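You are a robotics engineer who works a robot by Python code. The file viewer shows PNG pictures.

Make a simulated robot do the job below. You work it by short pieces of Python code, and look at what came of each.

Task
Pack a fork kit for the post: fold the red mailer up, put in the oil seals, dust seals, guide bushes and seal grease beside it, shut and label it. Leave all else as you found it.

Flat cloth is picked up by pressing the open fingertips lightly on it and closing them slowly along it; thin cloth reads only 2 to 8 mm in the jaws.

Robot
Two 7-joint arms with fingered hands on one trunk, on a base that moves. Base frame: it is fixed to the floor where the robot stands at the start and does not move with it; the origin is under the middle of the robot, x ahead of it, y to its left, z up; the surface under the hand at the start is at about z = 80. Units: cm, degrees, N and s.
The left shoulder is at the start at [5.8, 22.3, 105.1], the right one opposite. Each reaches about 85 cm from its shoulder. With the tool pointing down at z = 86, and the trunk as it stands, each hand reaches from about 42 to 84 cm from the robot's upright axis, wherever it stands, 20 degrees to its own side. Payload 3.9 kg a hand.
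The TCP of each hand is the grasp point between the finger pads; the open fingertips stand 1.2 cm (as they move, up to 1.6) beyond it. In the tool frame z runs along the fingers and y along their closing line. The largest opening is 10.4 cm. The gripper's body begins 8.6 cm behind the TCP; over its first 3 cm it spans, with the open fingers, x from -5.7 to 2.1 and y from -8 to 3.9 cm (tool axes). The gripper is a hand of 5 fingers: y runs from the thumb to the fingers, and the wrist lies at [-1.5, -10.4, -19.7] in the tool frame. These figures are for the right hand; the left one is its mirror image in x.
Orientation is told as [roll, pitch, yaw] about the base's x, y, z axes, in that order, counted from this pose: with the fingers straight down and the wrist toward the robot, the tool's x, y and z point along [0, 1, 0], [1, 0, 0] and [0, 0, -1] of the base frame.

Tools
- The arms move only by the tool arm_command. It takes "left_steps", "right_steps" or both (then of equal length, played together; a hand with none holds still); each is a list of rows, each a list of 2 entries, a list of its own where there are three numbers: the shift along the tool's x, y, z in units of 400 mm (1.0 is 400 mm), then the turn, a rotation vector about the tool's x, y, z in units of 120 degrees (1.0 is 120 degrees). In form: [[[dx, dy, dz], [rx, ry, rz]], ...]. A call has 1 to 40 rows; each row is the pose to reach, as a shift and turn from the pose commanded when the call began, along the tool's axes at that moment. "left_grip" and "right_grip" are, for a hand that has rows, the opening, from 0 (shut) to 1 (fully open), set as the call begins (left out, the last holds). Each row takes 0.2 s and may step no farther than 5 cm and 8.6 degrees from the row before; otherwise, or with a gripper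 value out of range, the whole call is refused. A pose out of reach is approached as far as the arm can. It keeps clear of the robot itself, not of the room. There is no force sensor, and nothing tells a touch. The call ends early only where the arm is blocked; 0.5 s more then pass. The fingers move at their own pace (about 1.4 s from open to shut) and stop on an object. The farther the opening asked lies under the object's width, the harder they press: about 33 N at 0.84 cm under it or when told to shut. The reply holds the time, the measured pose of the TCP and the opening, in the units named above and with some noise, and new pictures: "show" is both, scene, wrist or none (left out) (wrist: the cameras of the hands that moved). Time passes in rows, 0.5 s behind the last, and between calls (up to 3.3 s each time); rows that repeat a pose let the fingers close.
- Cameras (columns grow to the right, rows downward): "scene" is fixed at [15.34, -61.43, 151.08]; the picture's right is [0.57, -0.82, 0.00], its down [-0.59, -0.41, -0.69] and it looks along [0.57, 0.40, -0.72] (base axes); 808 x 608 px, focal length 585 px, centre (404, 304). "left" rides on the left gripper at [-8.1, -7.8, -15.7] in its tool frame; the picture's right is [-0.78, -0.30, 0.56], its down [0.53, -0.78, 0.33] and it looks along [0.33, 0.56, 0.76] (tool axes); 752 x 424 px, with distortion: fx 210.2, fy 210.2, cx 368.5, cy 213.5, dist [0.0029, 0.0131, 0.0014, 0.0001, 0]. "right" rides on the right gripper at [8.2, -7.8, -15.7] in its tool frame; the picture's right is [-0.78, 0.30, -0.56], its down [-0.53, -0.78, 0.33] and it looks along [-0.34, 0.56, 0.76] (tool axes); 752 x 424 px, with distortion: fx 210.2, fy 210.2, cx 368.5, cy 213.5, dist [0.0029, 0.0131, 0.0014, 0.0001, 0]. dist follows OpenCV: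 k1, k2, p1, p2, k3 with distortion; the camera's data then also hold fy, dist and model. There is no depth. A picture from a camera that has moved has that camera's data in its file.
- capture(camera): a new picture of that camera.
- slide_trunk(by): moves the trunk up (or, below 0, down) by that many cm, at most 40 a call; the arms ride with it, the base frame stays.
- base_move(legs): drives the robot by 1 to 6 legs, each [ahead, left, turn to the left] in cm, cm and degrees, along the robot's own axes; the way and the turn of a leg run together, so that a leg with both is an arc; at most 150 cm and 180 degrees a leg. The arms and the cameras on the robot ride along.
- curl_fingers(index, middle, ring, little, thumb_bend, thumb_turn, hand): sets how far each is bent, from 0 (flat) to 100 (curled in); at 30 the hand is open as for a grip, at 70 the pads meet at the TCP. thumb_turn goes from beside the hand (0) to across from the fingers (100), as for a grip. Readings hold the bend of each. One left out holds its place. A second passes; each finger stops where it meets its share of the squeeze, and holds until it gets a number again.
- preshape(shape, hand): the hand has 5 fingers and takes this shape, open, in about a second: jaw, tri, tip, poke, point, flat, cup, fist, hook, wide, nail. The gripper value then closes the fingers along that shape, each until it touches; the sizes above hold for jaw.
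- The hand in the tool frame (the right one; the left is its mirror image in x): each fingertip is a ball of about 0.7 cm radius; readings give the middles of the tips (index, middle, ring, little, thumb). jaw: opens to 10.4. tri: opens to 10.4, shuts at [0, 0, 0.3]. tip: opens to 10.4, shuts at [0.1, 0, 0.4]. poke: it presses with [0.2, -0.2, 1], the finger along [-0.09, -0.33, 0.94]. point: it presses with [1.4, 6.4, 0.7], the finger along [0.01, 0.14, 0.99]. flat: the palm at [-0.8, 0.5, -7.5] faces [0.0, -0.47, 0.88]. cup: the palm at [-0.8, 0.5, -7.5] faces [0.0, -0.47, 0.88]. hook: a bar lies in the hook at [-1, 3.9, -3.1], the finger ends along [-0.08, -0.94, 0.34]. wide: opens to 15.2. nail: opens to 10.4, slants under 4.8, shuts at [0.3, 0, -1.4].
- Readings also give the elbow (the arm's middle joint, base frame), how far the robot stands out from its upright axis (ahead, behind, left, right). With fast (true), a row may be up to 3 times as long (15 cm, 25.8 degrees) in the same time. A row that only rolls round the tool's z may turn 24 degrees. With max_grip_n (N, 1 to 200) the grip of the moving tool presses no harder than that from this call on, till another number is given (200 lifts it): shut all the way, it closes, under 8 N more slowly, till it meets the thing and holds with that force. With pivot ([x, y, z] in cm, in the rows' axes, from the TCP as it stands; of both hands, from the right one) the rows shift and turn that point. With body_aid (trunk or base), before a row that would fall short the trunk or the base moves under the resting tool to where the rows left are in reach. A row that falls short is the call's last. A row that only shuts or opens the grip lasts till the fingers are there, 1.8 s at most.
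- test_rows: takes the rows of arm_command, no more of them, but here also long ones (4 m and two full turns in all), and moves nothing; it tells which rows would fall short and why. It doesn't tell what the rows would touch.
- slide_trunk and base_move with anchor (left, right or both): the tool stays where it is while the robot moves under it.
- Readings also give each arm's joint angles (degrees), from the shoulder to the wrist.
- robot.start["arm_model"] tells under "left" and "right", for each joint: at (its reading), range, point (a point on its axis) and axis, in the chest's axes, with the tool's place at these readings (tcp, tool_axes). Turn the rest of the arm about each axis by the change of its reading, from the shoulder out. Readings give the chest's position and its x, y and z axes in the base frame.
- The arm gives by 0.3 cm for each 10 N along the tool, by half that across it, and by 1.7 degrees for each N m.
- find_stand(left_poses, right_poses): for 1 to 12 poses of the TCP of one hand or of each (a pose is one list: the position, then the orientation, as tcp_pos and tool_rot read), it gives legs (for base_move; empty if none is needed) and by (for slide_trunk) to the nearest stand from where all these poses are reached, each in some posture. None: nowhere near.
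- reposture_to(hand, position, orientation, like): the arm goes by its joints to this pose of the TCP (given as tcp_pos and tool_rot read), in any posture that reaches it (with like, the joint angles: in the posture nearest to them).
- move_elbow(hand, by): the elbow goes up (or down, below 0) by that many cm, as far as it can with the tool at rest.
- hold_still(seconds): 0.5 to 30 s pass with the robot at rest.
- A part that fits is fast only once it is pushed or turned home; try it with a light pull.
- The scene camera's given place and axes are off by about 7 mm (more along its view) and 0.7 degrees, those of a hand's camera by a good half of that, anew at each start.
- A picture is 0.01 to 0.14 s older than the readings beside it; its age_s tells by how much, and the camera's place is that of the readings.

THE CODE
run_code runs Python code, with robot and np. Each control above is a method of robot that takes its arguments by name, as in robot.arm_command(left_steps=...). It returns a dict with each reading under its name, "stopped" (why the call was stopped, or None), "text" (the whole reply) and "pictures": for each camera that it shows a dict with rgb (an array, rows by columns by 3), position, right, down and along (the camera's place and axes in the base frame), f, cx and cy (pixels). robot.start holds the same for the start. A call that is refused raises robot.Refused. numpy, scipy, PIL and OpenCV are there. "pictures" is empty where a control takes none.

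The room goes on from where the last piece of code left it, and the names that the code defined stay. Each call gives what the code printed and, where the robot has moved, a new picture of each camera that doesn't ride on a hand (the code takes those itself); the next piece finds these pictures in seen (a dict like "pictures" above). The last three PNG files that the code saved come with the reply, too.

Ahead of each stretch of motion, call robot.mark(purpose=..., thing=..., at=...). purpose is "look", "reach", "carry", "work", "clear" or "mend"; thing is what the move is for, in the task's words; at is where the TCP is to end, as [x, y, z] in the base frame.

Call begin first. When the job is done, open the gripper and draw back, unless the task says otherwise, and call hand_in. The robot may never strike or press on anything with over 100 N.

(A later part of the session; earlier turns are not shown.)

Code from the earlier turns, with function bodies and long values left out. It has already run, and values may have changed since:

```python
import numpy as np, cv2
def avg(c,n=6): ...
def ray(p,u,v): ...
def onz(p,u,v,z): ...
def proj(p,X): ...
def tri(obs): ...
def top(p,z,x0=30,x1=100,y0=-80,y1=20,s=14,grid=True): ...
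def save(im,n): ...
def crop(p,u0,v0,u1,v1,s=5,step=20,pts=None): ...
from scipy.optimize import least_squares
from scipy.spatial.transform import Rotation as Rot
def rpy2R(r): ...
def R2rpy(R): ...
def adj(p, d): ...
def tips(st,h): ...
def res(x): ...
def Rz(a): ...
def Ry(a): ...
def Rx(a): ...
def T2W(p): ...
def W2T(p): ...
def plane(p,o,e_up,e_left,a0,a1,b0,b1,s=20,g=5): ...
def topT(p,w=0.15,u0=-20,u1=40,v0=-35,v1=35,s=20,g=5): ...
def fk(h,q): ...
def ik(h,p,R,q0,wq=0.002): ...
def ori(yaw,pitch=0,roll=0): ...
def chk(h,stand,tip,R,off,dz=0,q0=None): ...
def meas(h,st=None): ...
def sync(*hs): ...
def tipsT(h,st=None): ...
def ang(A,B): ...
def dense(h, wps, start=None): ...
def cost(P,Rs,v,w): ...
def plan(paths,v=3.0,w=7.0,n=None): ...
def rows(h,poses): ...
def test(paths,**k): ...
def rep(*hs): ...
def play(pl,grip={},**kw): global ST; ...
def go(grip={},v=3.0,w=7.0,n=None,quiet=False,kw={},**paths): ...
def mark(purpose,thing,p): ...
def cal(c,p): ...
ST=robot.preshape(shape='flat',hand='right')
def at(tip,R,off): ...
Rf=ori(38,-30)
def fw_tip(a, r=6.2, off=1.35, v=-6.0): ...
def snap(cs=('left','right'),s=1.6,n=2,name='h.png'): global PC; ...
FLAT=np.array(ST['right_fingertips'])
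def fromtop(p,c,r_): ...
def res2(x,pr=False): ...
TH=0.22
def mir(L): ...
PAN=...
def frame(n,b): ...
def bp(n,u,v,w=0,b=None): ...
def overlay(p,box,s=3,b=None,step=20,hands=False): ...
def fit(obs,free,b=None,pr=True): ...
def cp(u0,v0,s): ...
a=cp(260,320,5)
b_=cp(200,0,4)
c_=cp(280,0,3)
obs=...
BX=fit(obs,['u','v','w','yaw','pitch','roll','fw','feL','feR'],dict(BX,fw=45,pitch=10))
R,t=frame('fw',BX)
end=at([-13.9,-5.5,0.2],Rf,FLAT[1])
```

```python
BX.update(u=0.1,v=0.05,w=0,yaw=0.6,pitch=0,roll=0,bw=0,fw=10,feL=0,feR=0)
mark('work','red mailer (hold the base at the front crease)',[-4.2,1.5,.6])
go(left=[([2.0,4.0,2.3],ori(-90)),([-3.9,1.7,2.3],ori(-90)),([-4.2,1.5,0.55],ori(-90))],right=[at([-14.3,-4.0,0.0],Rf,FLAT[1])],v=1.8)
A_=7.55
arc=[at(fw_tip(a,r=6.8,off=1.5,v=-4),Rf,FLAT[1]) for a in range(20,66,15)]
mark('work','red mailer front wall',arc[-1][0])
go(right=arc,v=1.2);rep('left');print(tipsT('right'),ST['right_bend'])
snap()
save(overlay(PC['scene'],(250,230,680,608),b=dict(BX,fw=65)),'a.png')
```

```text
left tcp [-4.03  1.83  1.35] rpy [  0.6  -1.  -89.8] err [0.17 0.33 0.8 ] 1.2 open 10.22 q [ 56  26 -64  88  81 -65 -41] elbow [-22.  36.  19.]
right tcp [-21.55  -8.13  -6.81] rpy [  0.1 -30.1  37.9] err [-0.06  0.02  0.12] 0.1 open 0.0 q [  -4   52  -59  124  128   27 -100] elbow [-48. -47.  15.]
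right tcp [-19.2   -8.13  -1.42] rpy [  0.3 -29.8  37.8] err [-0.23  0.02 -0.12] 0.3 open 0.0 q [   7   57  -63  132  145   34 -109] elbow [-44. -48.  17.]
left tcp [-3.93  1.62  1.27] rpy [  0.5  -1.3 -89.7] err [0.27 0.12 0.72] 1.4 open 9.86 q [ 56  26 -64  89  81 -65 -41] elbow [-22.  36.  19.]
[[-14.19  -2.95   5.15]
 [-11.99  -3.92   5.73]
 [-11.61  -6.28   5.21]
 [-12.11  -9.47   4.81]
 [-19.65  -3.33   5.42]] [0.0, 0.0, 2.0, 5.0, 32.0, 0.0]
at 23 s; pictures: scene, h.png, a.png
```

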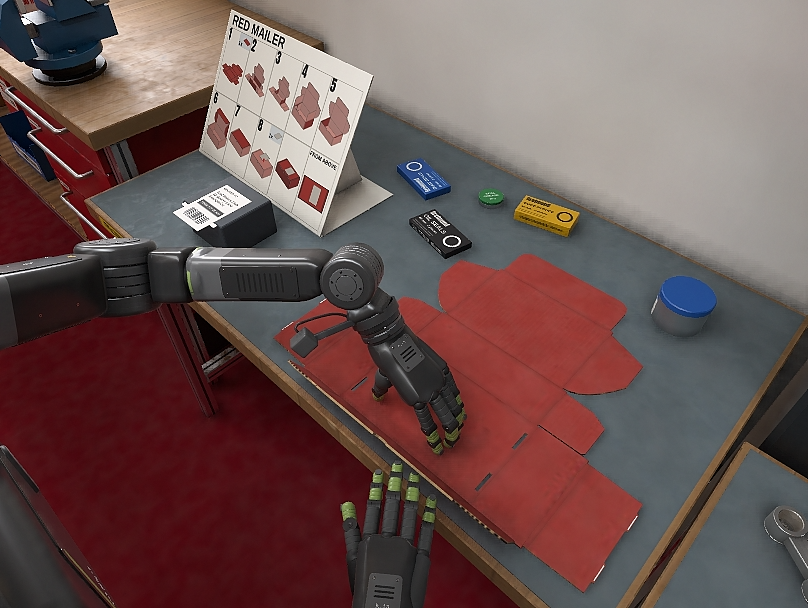

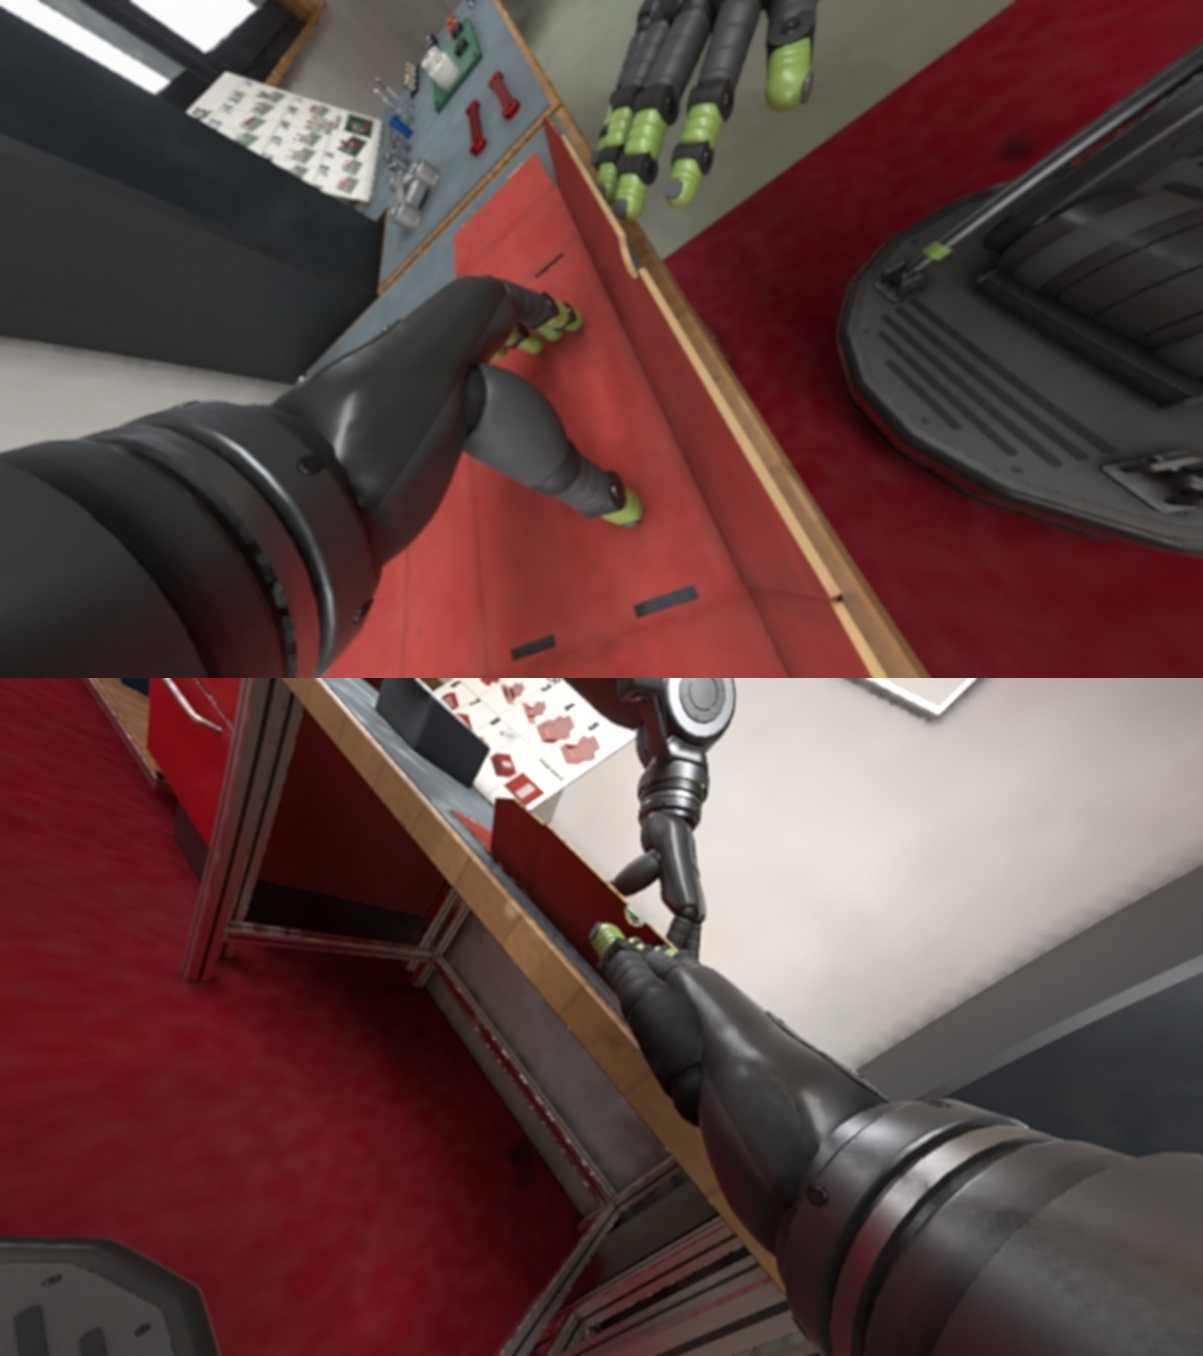

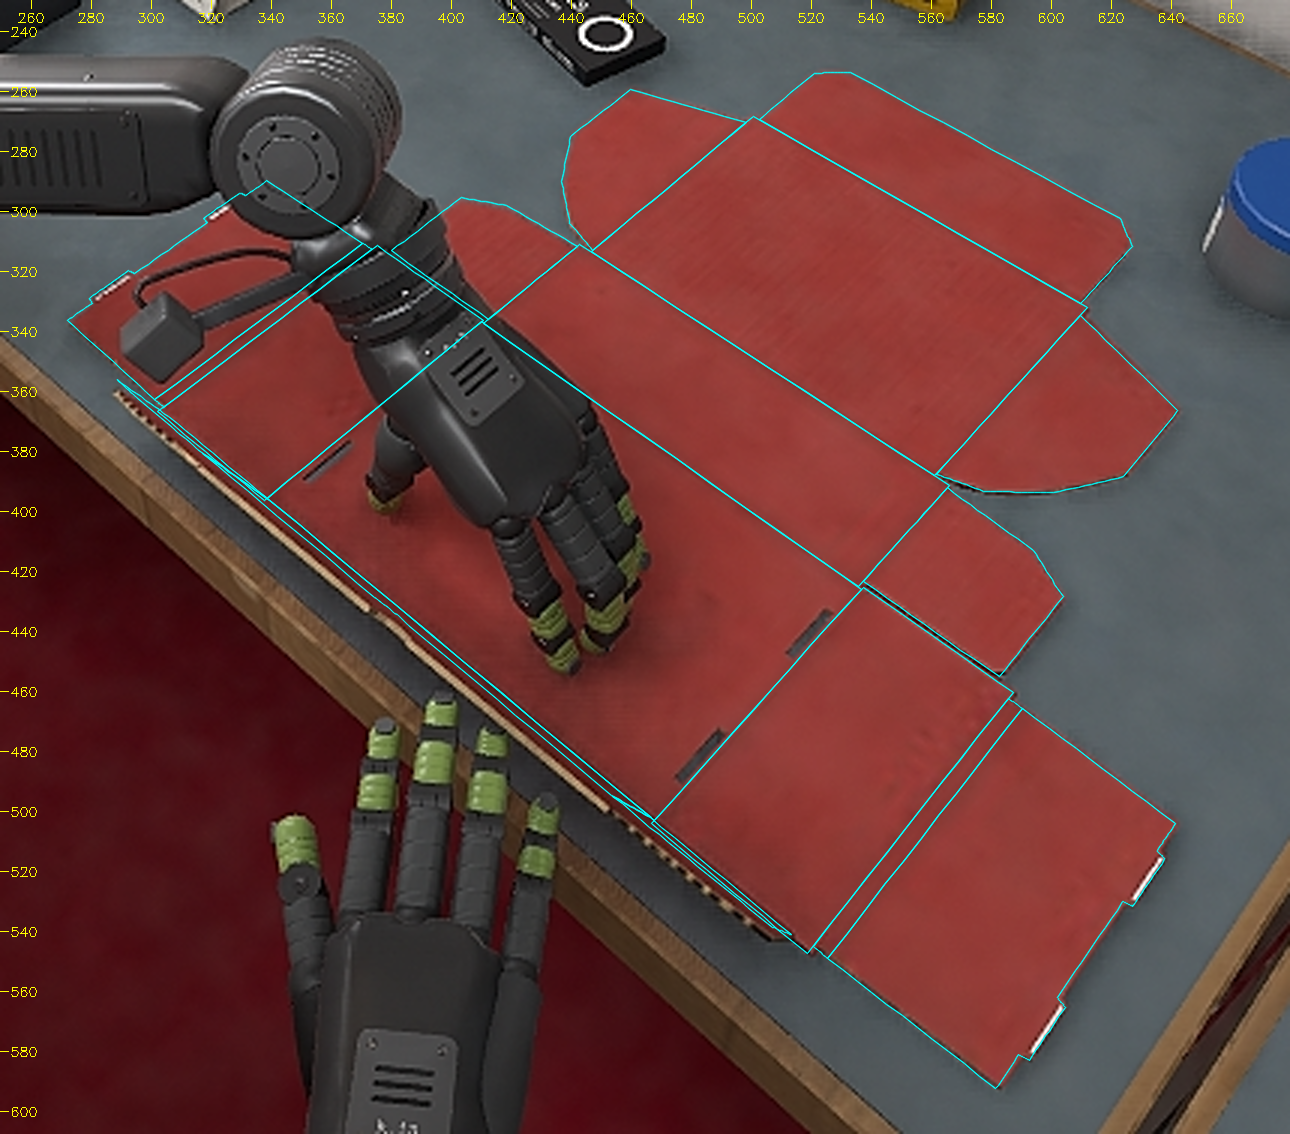

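```python
def fwp(a,r=6.8,off=1.5,v=-4): return at(fw_tip(a,r=r,off=off,v=v),Rf,FLAT[1])
mark('work','red mailer front wall',fwp(100)[0])
go(right=[fwp(a,r=6.6) for a in (80,90,100)],v=1.2);rep('left');print(tipsT('right'),ST['right_bend'])
snap(())
im1=overlay(PC['scene'],(270,330,560,580),b=dict(BX,fw=97))
go(right=[fwp(a,r=6.6) for a in (85,70,55)],v=1.6);print(tipsT('right'),ST['right_bend'])
snap()
save(np.hstack([im1,overlay(PC['scene'],(270,330,560,580),b=dict(BX,fw=60))]),'a.png')
```

```text
right tcp [-15.32  -8.18   0.05] rpy [  0.  -30.1  38.1] err [-0.25 -0.04  0.12] 0.1 open 0.0 q [  17   57  -65  131  155   33 -112] elbow [-41. -48.  17.]
left tcp [-4.01  1.42  1.33] rpy [  0.5  -1.3 -89.8] err [ 0.19 -0.08  0.78] 1.4 open 9.45 q [ 56  26 -64  89  81 -65 -41] elbow [-22.  36.  18.]
[[-10.37  -2.99   6.65]
 [ -8.14  -4.01   6.98]
 [ -7.51  -6.18   7.73]
 [ -8.31  -9.61   6.6 ]
 [-15.83  -3.38   6.89]] [0.0, 0.0, 0.0, 3.0, 32.0, 0.0]
right tcp [-19.93  -8.03  -1.81] rpy [ -1.1 -32.5  38.3] err [-0.17  0.12  0.47] 2.7 open 0.0 q [   2   56  -60  131  136   32 -105] elbow [-46. -48.  16.]
[[-15.29  -2.9    5.27]
 [-13.02  -3.99   5.48]
 [-12.44  -6.18   6.22]
 [-13.17  -9.5    5.05]
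 [-20.69  -3.31   5.06]] [0.0, 0.0, 0.0, 2.0, 32.0, 0.0]
at 33 s; pictures: scene, h.png, a.png
```

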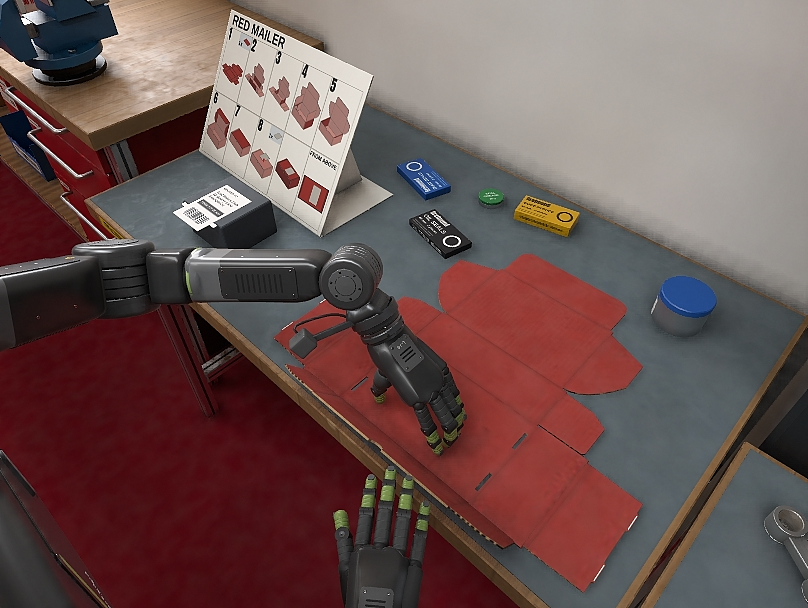

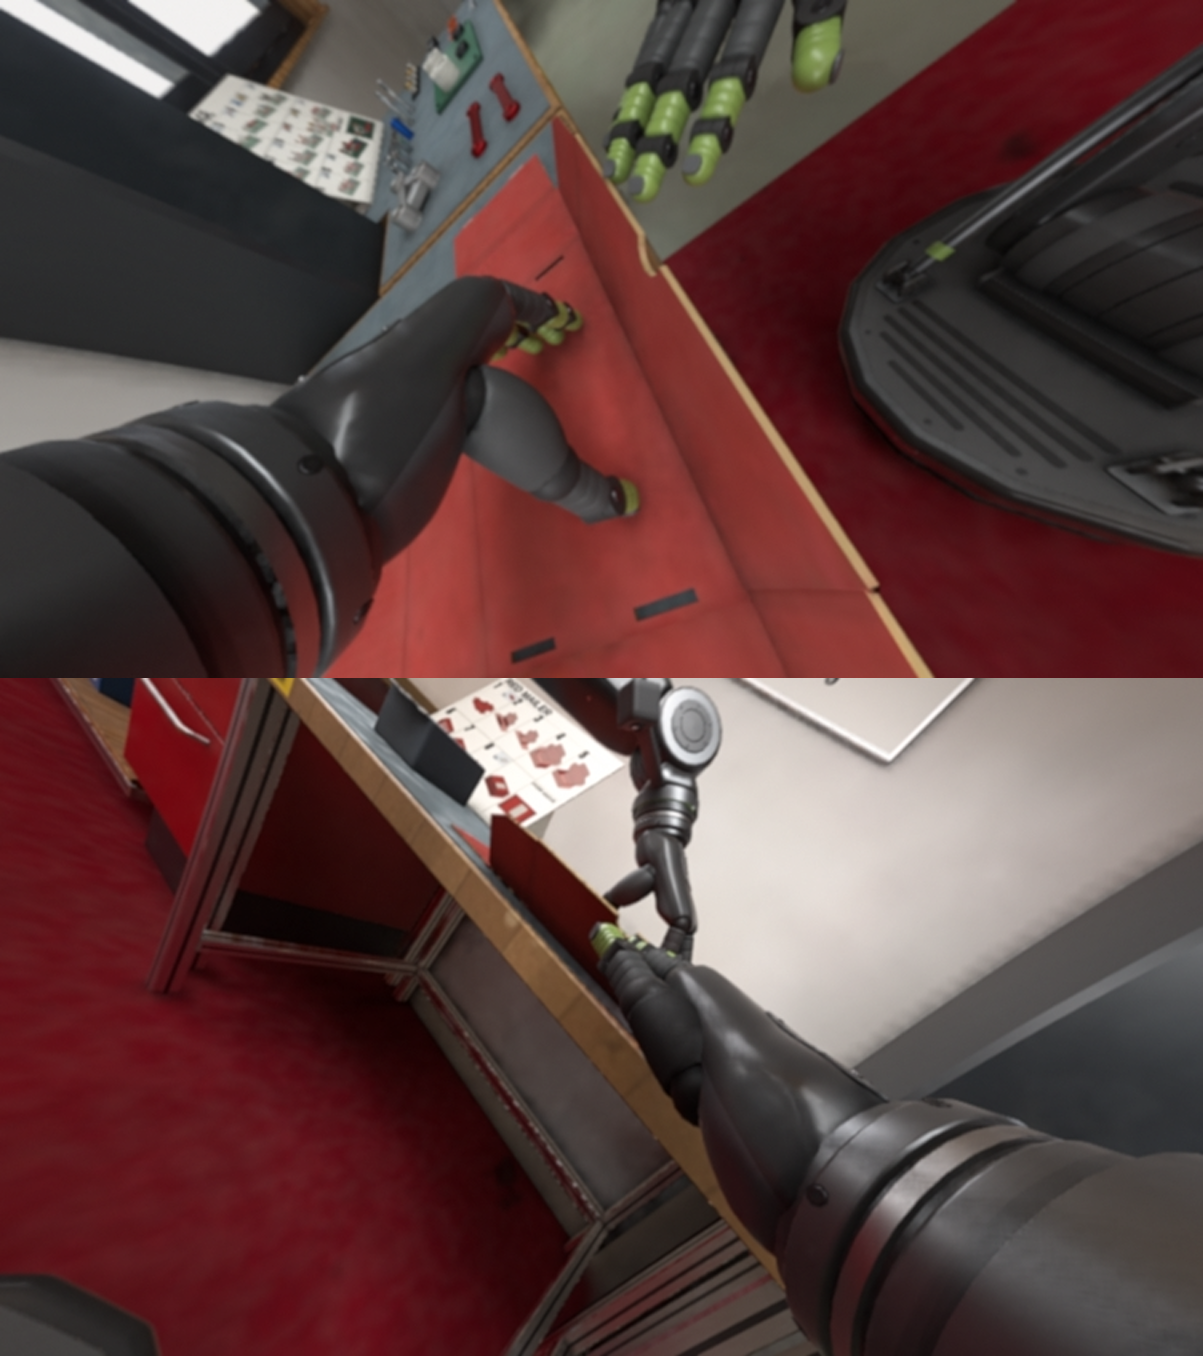

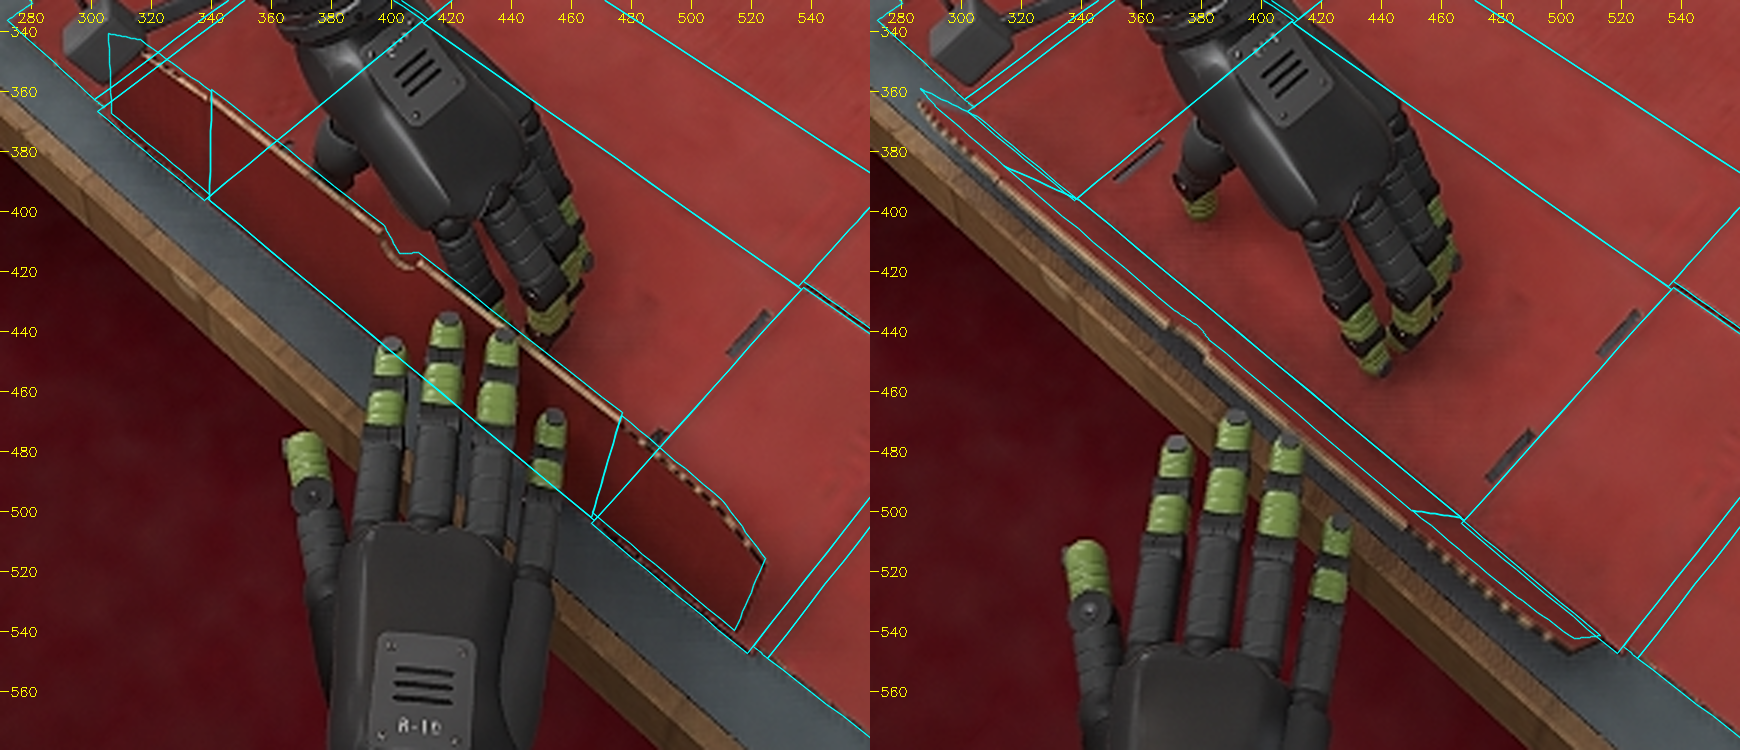

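```python
print(ST['text'])
mark('clear','red mailer front wall',fwp(35)[0])
go(right=[fwp(36,r=6.8)],v=1.6);print(tipsT('right'),ST['right_bend'])
snap()
save(np.hstack([overlay(PC['scene'],(270,330,560,580),b=dict(BX,fw=50)),overlay(PC['left'],(330,60,620,310),b=dict(BX,fw=50))]),'a.png')
```

```text
clock: 29.6
left_tcp_pos: [51.89, -36.46, 81.32]
left_tool_rot: [0.8, -1.4, -99.0]
left_opening: 9.39
left_shape: jaw
left_bend: [30.0, 31.0, 30.0, 30.0, 38.0, 97.0]
left_fingertips: [[-0.75, 5.84, 0.29], [1.01, 5.84, 0.39], [2.83, 5.98, 0.02], [4.3, 5.64, -1.9], [-0.19, -5.58, 0.05]]
left_joint angles: [56.2, 25.9, -64.4, 88.5, 81.0, -64.9, -41.4]
left_elbow: [39.37, 0.24, 98.81]
right_tcp_pos: [34.76, -43.34, 78.17]
right_tool_rot: [-1.1, -32.5, 29.2]
right_opening: 0.0
right_shape: flat
right_bend: [0.0, 0.0, 0.0, 2.0, 32.0, 0.0]
right_fingertips: [[1.11, 9.55, -2.33], [-1.15, 10.6, -1.87], [-3.25, 10.24, -2.94], [-5.41, 7.39, -3.32], [4.09, 5.65, -4.63]]
right_joint angles: [1.9, 56.1, -60.5, 131.3, 136.5, 31.5, -105.2]
right_elbow: [2.69, -78.66, 96.07]
right joints allow a turn about the tool's z of: [90.0, -90.0]
trunk travel left (down, up): [-27.5, 11.6]
robot x, y, heading: [7.13, -30.47, -8.9]
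stands out: [51.5, 38.3, 42.6, 55.8]
chest position: [5.36, -30.25, 116.37]
chest axes: [[0.9874, -0.1509, -0.0476], [0.1512, 0.9885, 0.0009], [0.0469, -0.0081, 0.9989]]
right tcp [-21.25  -8.13  -3.95] rpy [  0.1 -30.1  37.8] err [-0.12  0.02  0.09] 0.2 open 0.0 q [   0   55  -62  129  135   31 -104] elbow [-46. -48.  16.]
[[-16.28  -2.89   3.1 ]
 [-14.03  -3.99   2.98]
 [-13.62  -6.21   2.61]
 [-14.35  -9.59   2.53]
 [-21.74  -3.27   3.  ]] [0.0, 0.0, 1.0, 3.0, 32.0, 0.0]
at 38 s; pictures: scene, h.png, a.png
```

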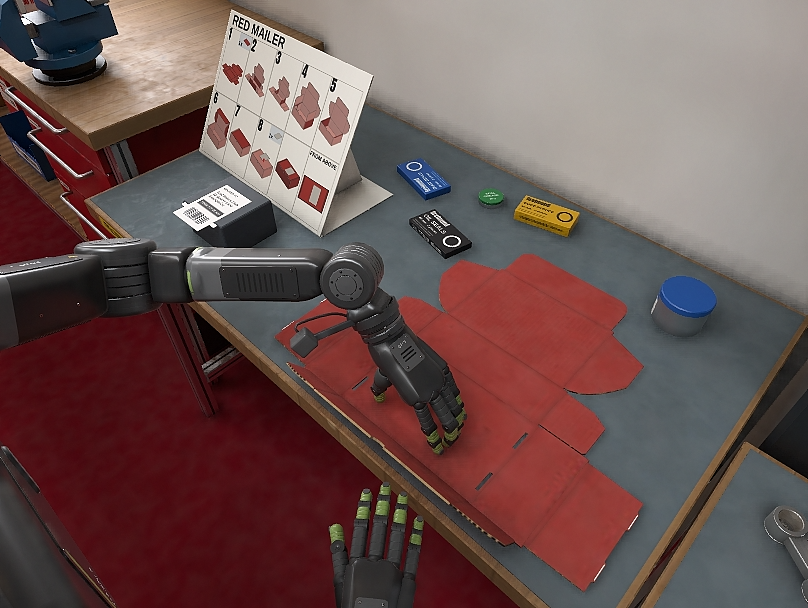

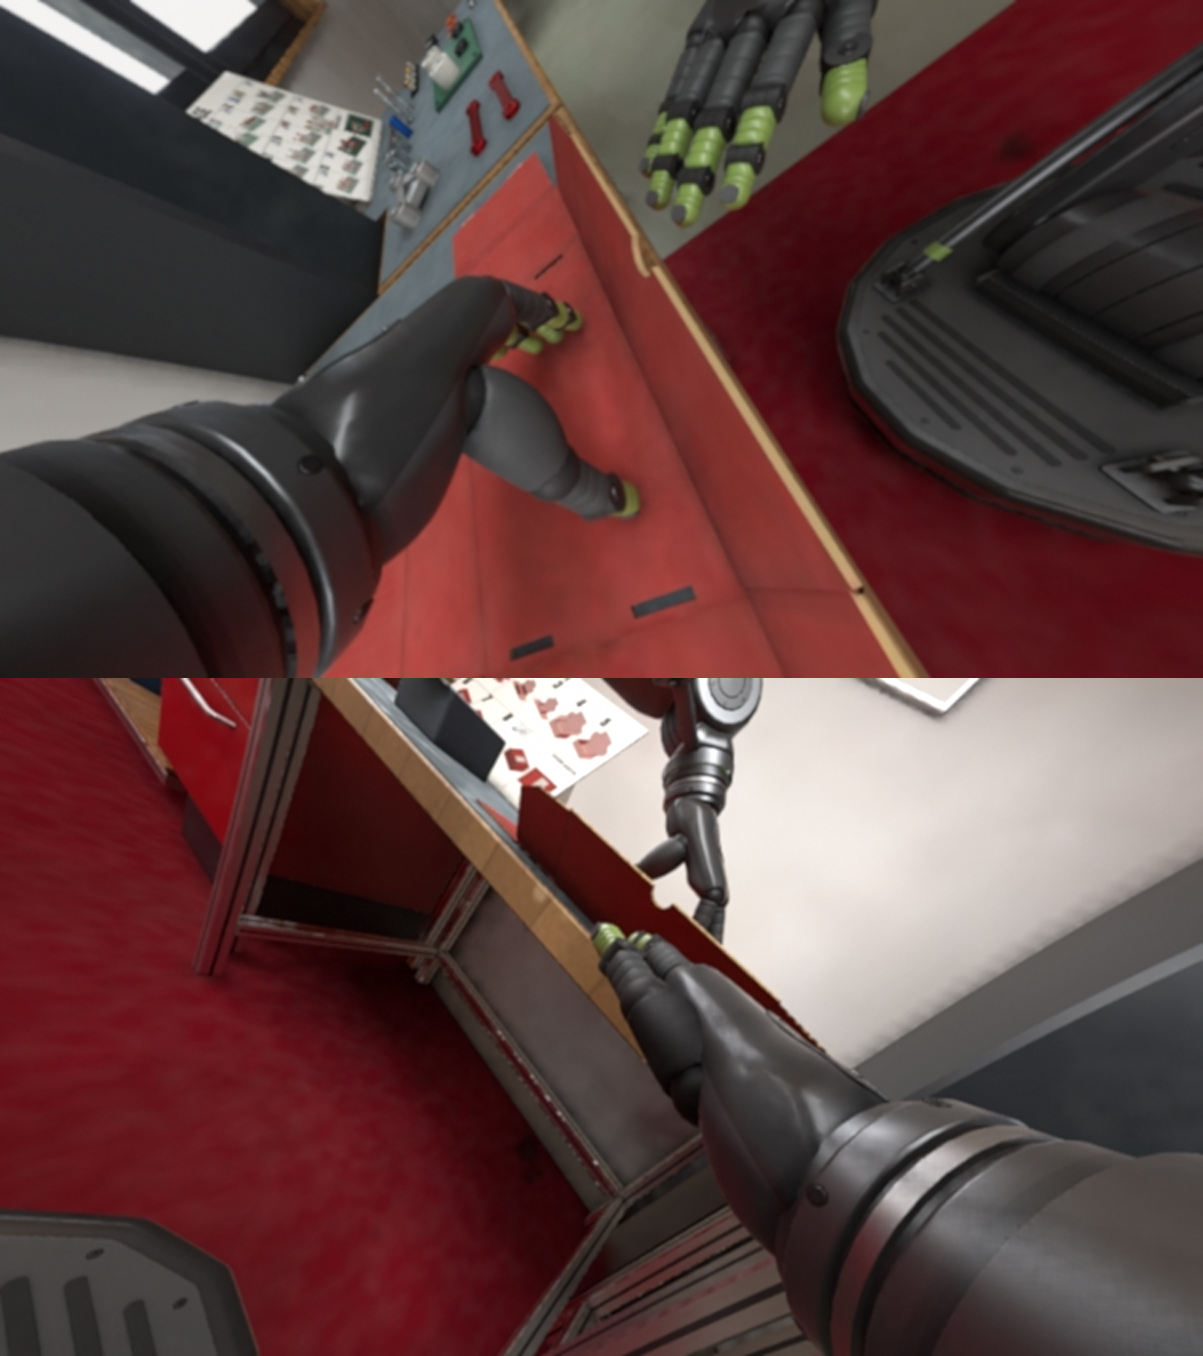

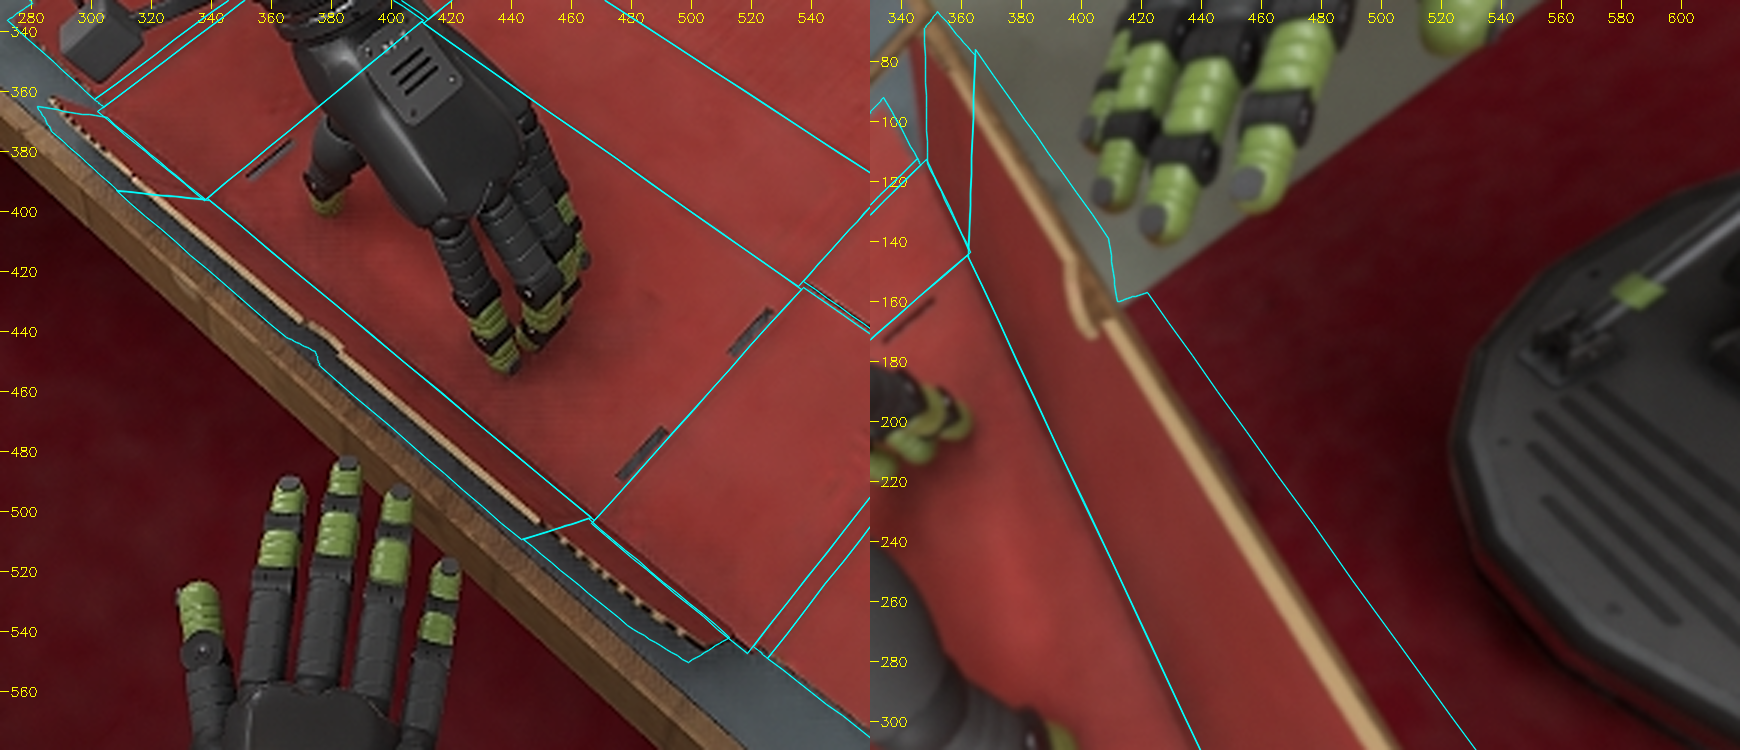

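```python
def fwq(a,r=6.0,off=1.0,v=-6,yaw=None,th=None):
    yaw=np.interp(a,[50,95],[36,25]) if yaw is None else yaw
    th=np.interp(a,[50,90,135],[-32,-34,-8]) if th is None else th
    return at(fw_tip(a,r=r,off=off,v=v),ori(yaw,th),FLAT[1])
arc=[fwq(a) for a in (65,80,95,110,122,133)]
test(dict(right=[fwq(45,off=1.5)]+arc))
mark('work','red mailer (hold the base)',[1.8,3,.85])
go(left=[([-4,1.6,2.2],ori(-90)),([1.5,2.9,2.2],ori(-90)),([1.8,3,0.85],ori(-90))],right=[fwq(45,off=1.5)],v=1.8)
mark('work','red mailer front wall',arc[-1][0])
go(right=arc,v=1.2);rep('left');print(tipsT('right'),ST['right_bend'])
snap((),n=1)
im1=overlay(PC['scene'],(270,300,560,560),b=dict(BX,fw=132));im3=overlay(PC['left'],(280,60,570,320),b=dict(BX,fw=132))
mark('clear','red mailer front wall',fwq(75)[0])
go(right=[fwq(a,r=5.8) for a in (120,105,90,76)],v=1.6);print(tipsT('right'),ST['right_bend'])
snap((),n=1)
save(np.vstack([np.hstack([im1,im3]),np.hstack([overlay(PC['scene'],(270,300,560,560),b=dict(BX,fw=90)),overlay(PC['left'],(280,60,570,320),b=dict(BX,fw=90))])]),'a.png')
```

```text
7 rows: right hand would fall short: row 6, 7 (row 6: joint 5 at its end (1 is at the shoulder); short by 1.1 cm and 8.0 degrees; another posture of the arm reaches the last pose; with body_aid the robot looks for a place from which the rows are in reach)
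right fingertips at the last pose, as now bent (base frame): [[49.0, -41.9, 85.6], [50.6, -43.7, 85.2], [50.2, -46.1, 85.5], [48.4, -48.8, 86.0], [44.1, -40.2, 87.2]]
left tcp [2.02 3.11 1.41] rpy [  0.2  -0.7 -90.2] err [0.22 0.11 0.56] 0.8 open 9.87 q [ 60  21 -62  72  86 -69 -53] elbow [-20.  33.  20.]
right tcp [-20.2   -9.61  -4.  ] rpy [  0.3 -32.1  35.9] err [-0.22  0.13 -0.07] 0.3 open 0.0 q [ -3  56 -57 128 129  29 -97] elbow [-47. -48.  16.]
right tcp [-15.02  -8.86   0.66] rpy [  0.  -20.8  25.1] err [-1.15  0.37 -0.96] 11.6 open 0.0 q [  40   54  -88  136  163   62 -103] elbow [-33. -47.  19.]
left tcp [2.19 2.97 1.39] rpy [  0.4  -0.7 -89.8] err [ 0.39 -0.03  0.54] 0.8 open 9.92 q [ 60  21 -62  72  85 -68 -52] elbow [-20.  33.  20.]
[[ -8.08  -4.4    6.46]
 [ -6.28  -5.81   6.32]
 [ -6.13  -8.4    6.56]
 [ -7.55 -11.29   6.39]
 [-13.45  -3.55   7.09]] [0.0, 0.0, 0.0, 2.0, 32.0, 0.0]
right tcp [-17.73  -8.32  -3.36] rpy [ -1.3 -44.3  30.4] err [-0.45  0.54 -1.46] 11.0 open 0.0 q [ 22  53 -90 120 104  53 -70] elbow [-39. -47.  16.]
[[-13.83  -4.68   5.21]
 [-11.76  -6.02   4.61]
 [-11.68  -8.4    5.24]
 [-12.64 -11.51   4.2 ]
 [-19.14  -4.2    3.94]] [0.0, 2.0, 0.0, 3.0, 32.0, 0.0]
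at 47 s; pictures: scene, a.png
```

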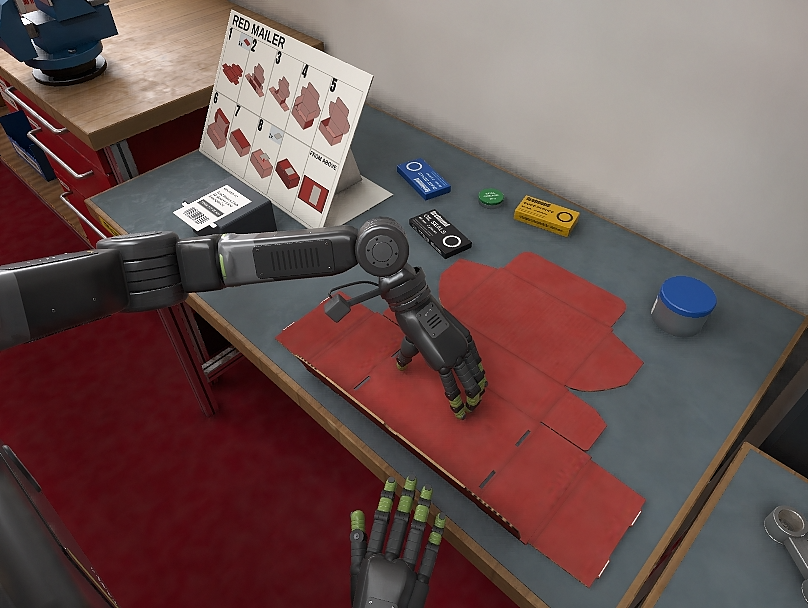

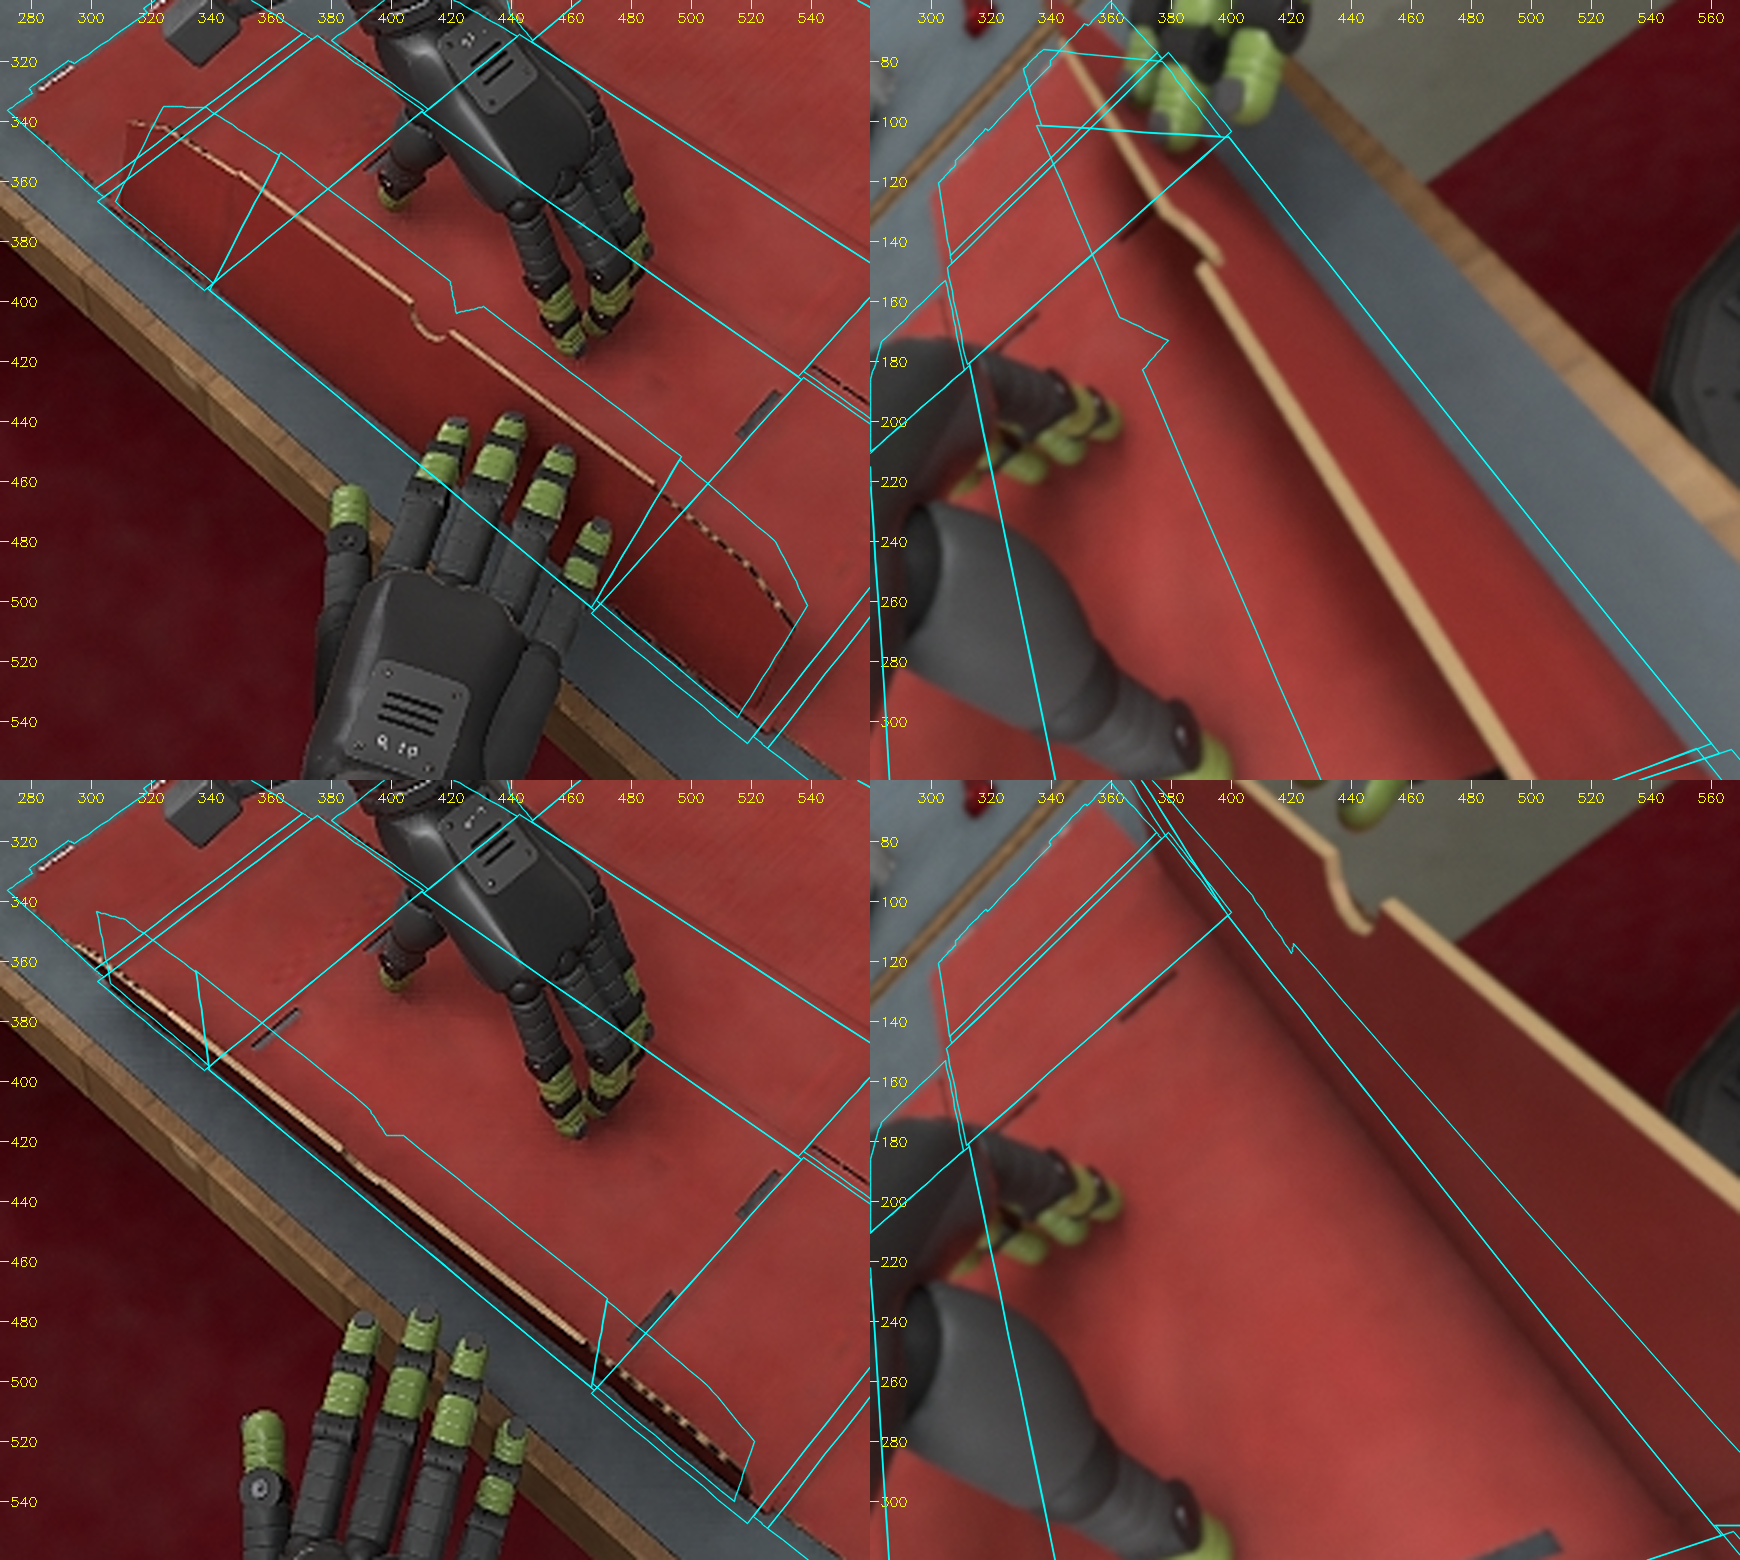

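```python
sync('right')
def test(paths,pr=True,**k):
    pl=plan(paths,**k);r=robot.test_rows(**{h+'_steps':rows(h,pl[h][:40]) for h in pl})
    ok='short' not in r['text']
    if pr or not ok: print(len(list(pl.values())[0]),'rows:',r['text'].split('\n')[0] if ok else '\n'.join(l for l in r['text'].split('\n') if 'short' in l))
    return ok
class Halt(Exception): pass
def go(grip={},v=3.0,w=7.0,n=None,quiet=False,kw={},force=False,**paths):
    if not force and not test(paths,pr=False,v=v,w=w,n=n): raise Halt('not in reach')
    ok=play(plan(paths,v,w,n),grip,**kw)
    if 'short' in ST['text']:
        print([l for l in ST['text'].split('\n') if 'short' in l]);sync(*paths);ok=False
    if not quiet or not ok: rep(*paths)
    if not ok: raise Halt('stopped')
    return ok
A_=7.2
for yaw,th in [(30,-32),(40,-25),(50,-20),(20,-30),(60,-15)]:
    print(yaw,th,((FLAT-FLAT[1])@ori(yaw,th).T)[:4,0])
    test(dict(right=[fwq(a,yaw=np.interp(a,[70,100],[30,yaw]),th=np.interp(a,[70,135],[-42,th])) for a in (80,95,110,122,134)]),v=1.2)
```

```text
30 -32 [-2.07  0.    0.2  -0.93]
7 rows: every row is in reach
40 -25 [-2.31  0.    0.6   0.02]
8 rows: every row is in reach
50 -20 [-2.44  0.    0.99  1.01]
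9 rows: every row is in reach
20 -30 [-1.83  0.   -0.2  -1.89]
7 rows: every row is in reach
60 -15 [-2.49  0.    1.35  1.97]
10 rows: every row is in reach
at 47 s; pictures: scene
```

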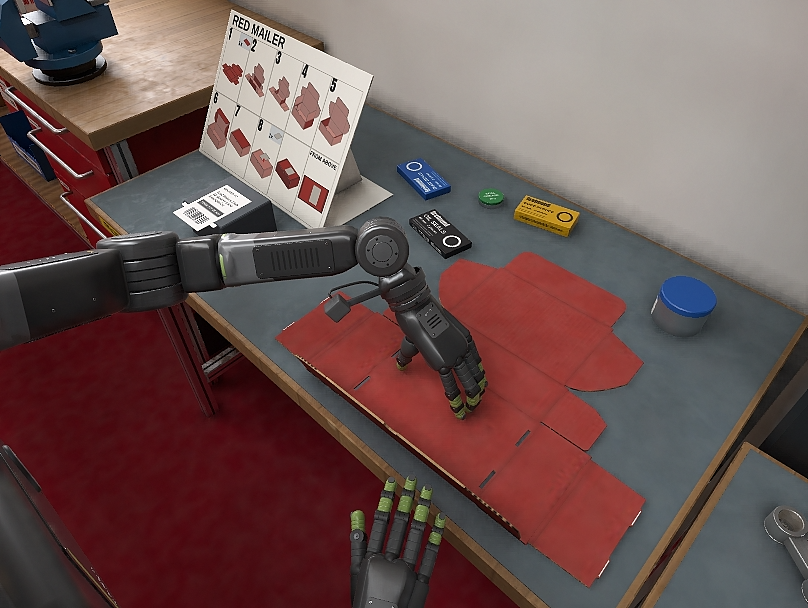

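```python
BX.update(u=0.45,v=-0.1,yaw=0.8)
def fq(a,r=5.9): return fwq(a,r=r,yaw=32,th=np.interp(a,[70,135],[-42,-24]))
mark('work','red mailer front wall',fq(137)[0])
go(right=[fq(a) for a in (80,95,110,124,137)],v=1.2);rep('left');print(tipsT('right'),ST['right_bend'])
snap((),n=1)
im1=overlay(PC['scene'],(270,300,560,560),b=dict(BX,fw=132));im3=overlay(PC['left'],(280,60,570,320),b=dict(BX,fw=132))
mark('clear','red mailer front wall',fq(75)[0])
go(right=[fq(a,5.7) for a in (122,105,90,76)],v=1.8);print(tipsT('right'),ST['right_bend'])
snap((),n=1)
save(np.vstack([np.hstack([im1,im3]),np.hstack([overlay(PC['scene'],(270,300,560,560),b=dict(BX,fw=90)),overlay(PC['left'],(280,60,570,320),b=dict(BX,fw=90))])]),'a.png')
```

```text
right tcp [-12.02  -9.62  -1.17] rpy [ -0.  -24.7  32.6] err [-0.29  0.11  0.  ] 0.9 open 0.0 q [ 44  57 -91 128 158  44 -98] elbow [-33. -48.  21.]
left tcp [2.12 2.91 1.52] rpy [  0.4  -0.7 -89.9] err [ 0.32 -0.09  0.67] 0.8 open 9.82 q [ 60  21 -62  72  86 -68 -52] elbow [-20.  33.  20.]
[[ -6.06  -4.51   5.18]
 [ -4.07  -5.82   4.97]
 [ -3.58  -8.18   5.35]
 [ -4.72 -11.37   4.91]
 [-11.53  -4.38   5.5 ]] [0.0, 1.0, 0.0, 3.0, 32.0, 0.0]
right tcp [-15.93  -8.57  -2.87] rpy [  0.3 -40.6  31.7] err [0.04 0.07 0.03] 0.4 open 0.0 q [ 24  56 -87 122 113  46 -73] elbow [-39. -48.  17.]
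[[-11.63  -4.64   5.37]
 [ -9.54  -5.88   5.47]
 [ -9.24  -8.24   5.33]
 [-10.14 -11.48   4.35]
 [-17.02  -4.4    4.45]] [0.0, 0.0, 0.0, 2.0, 32.0, 0.0]
at 50 s; pictures: scene, a.png
```

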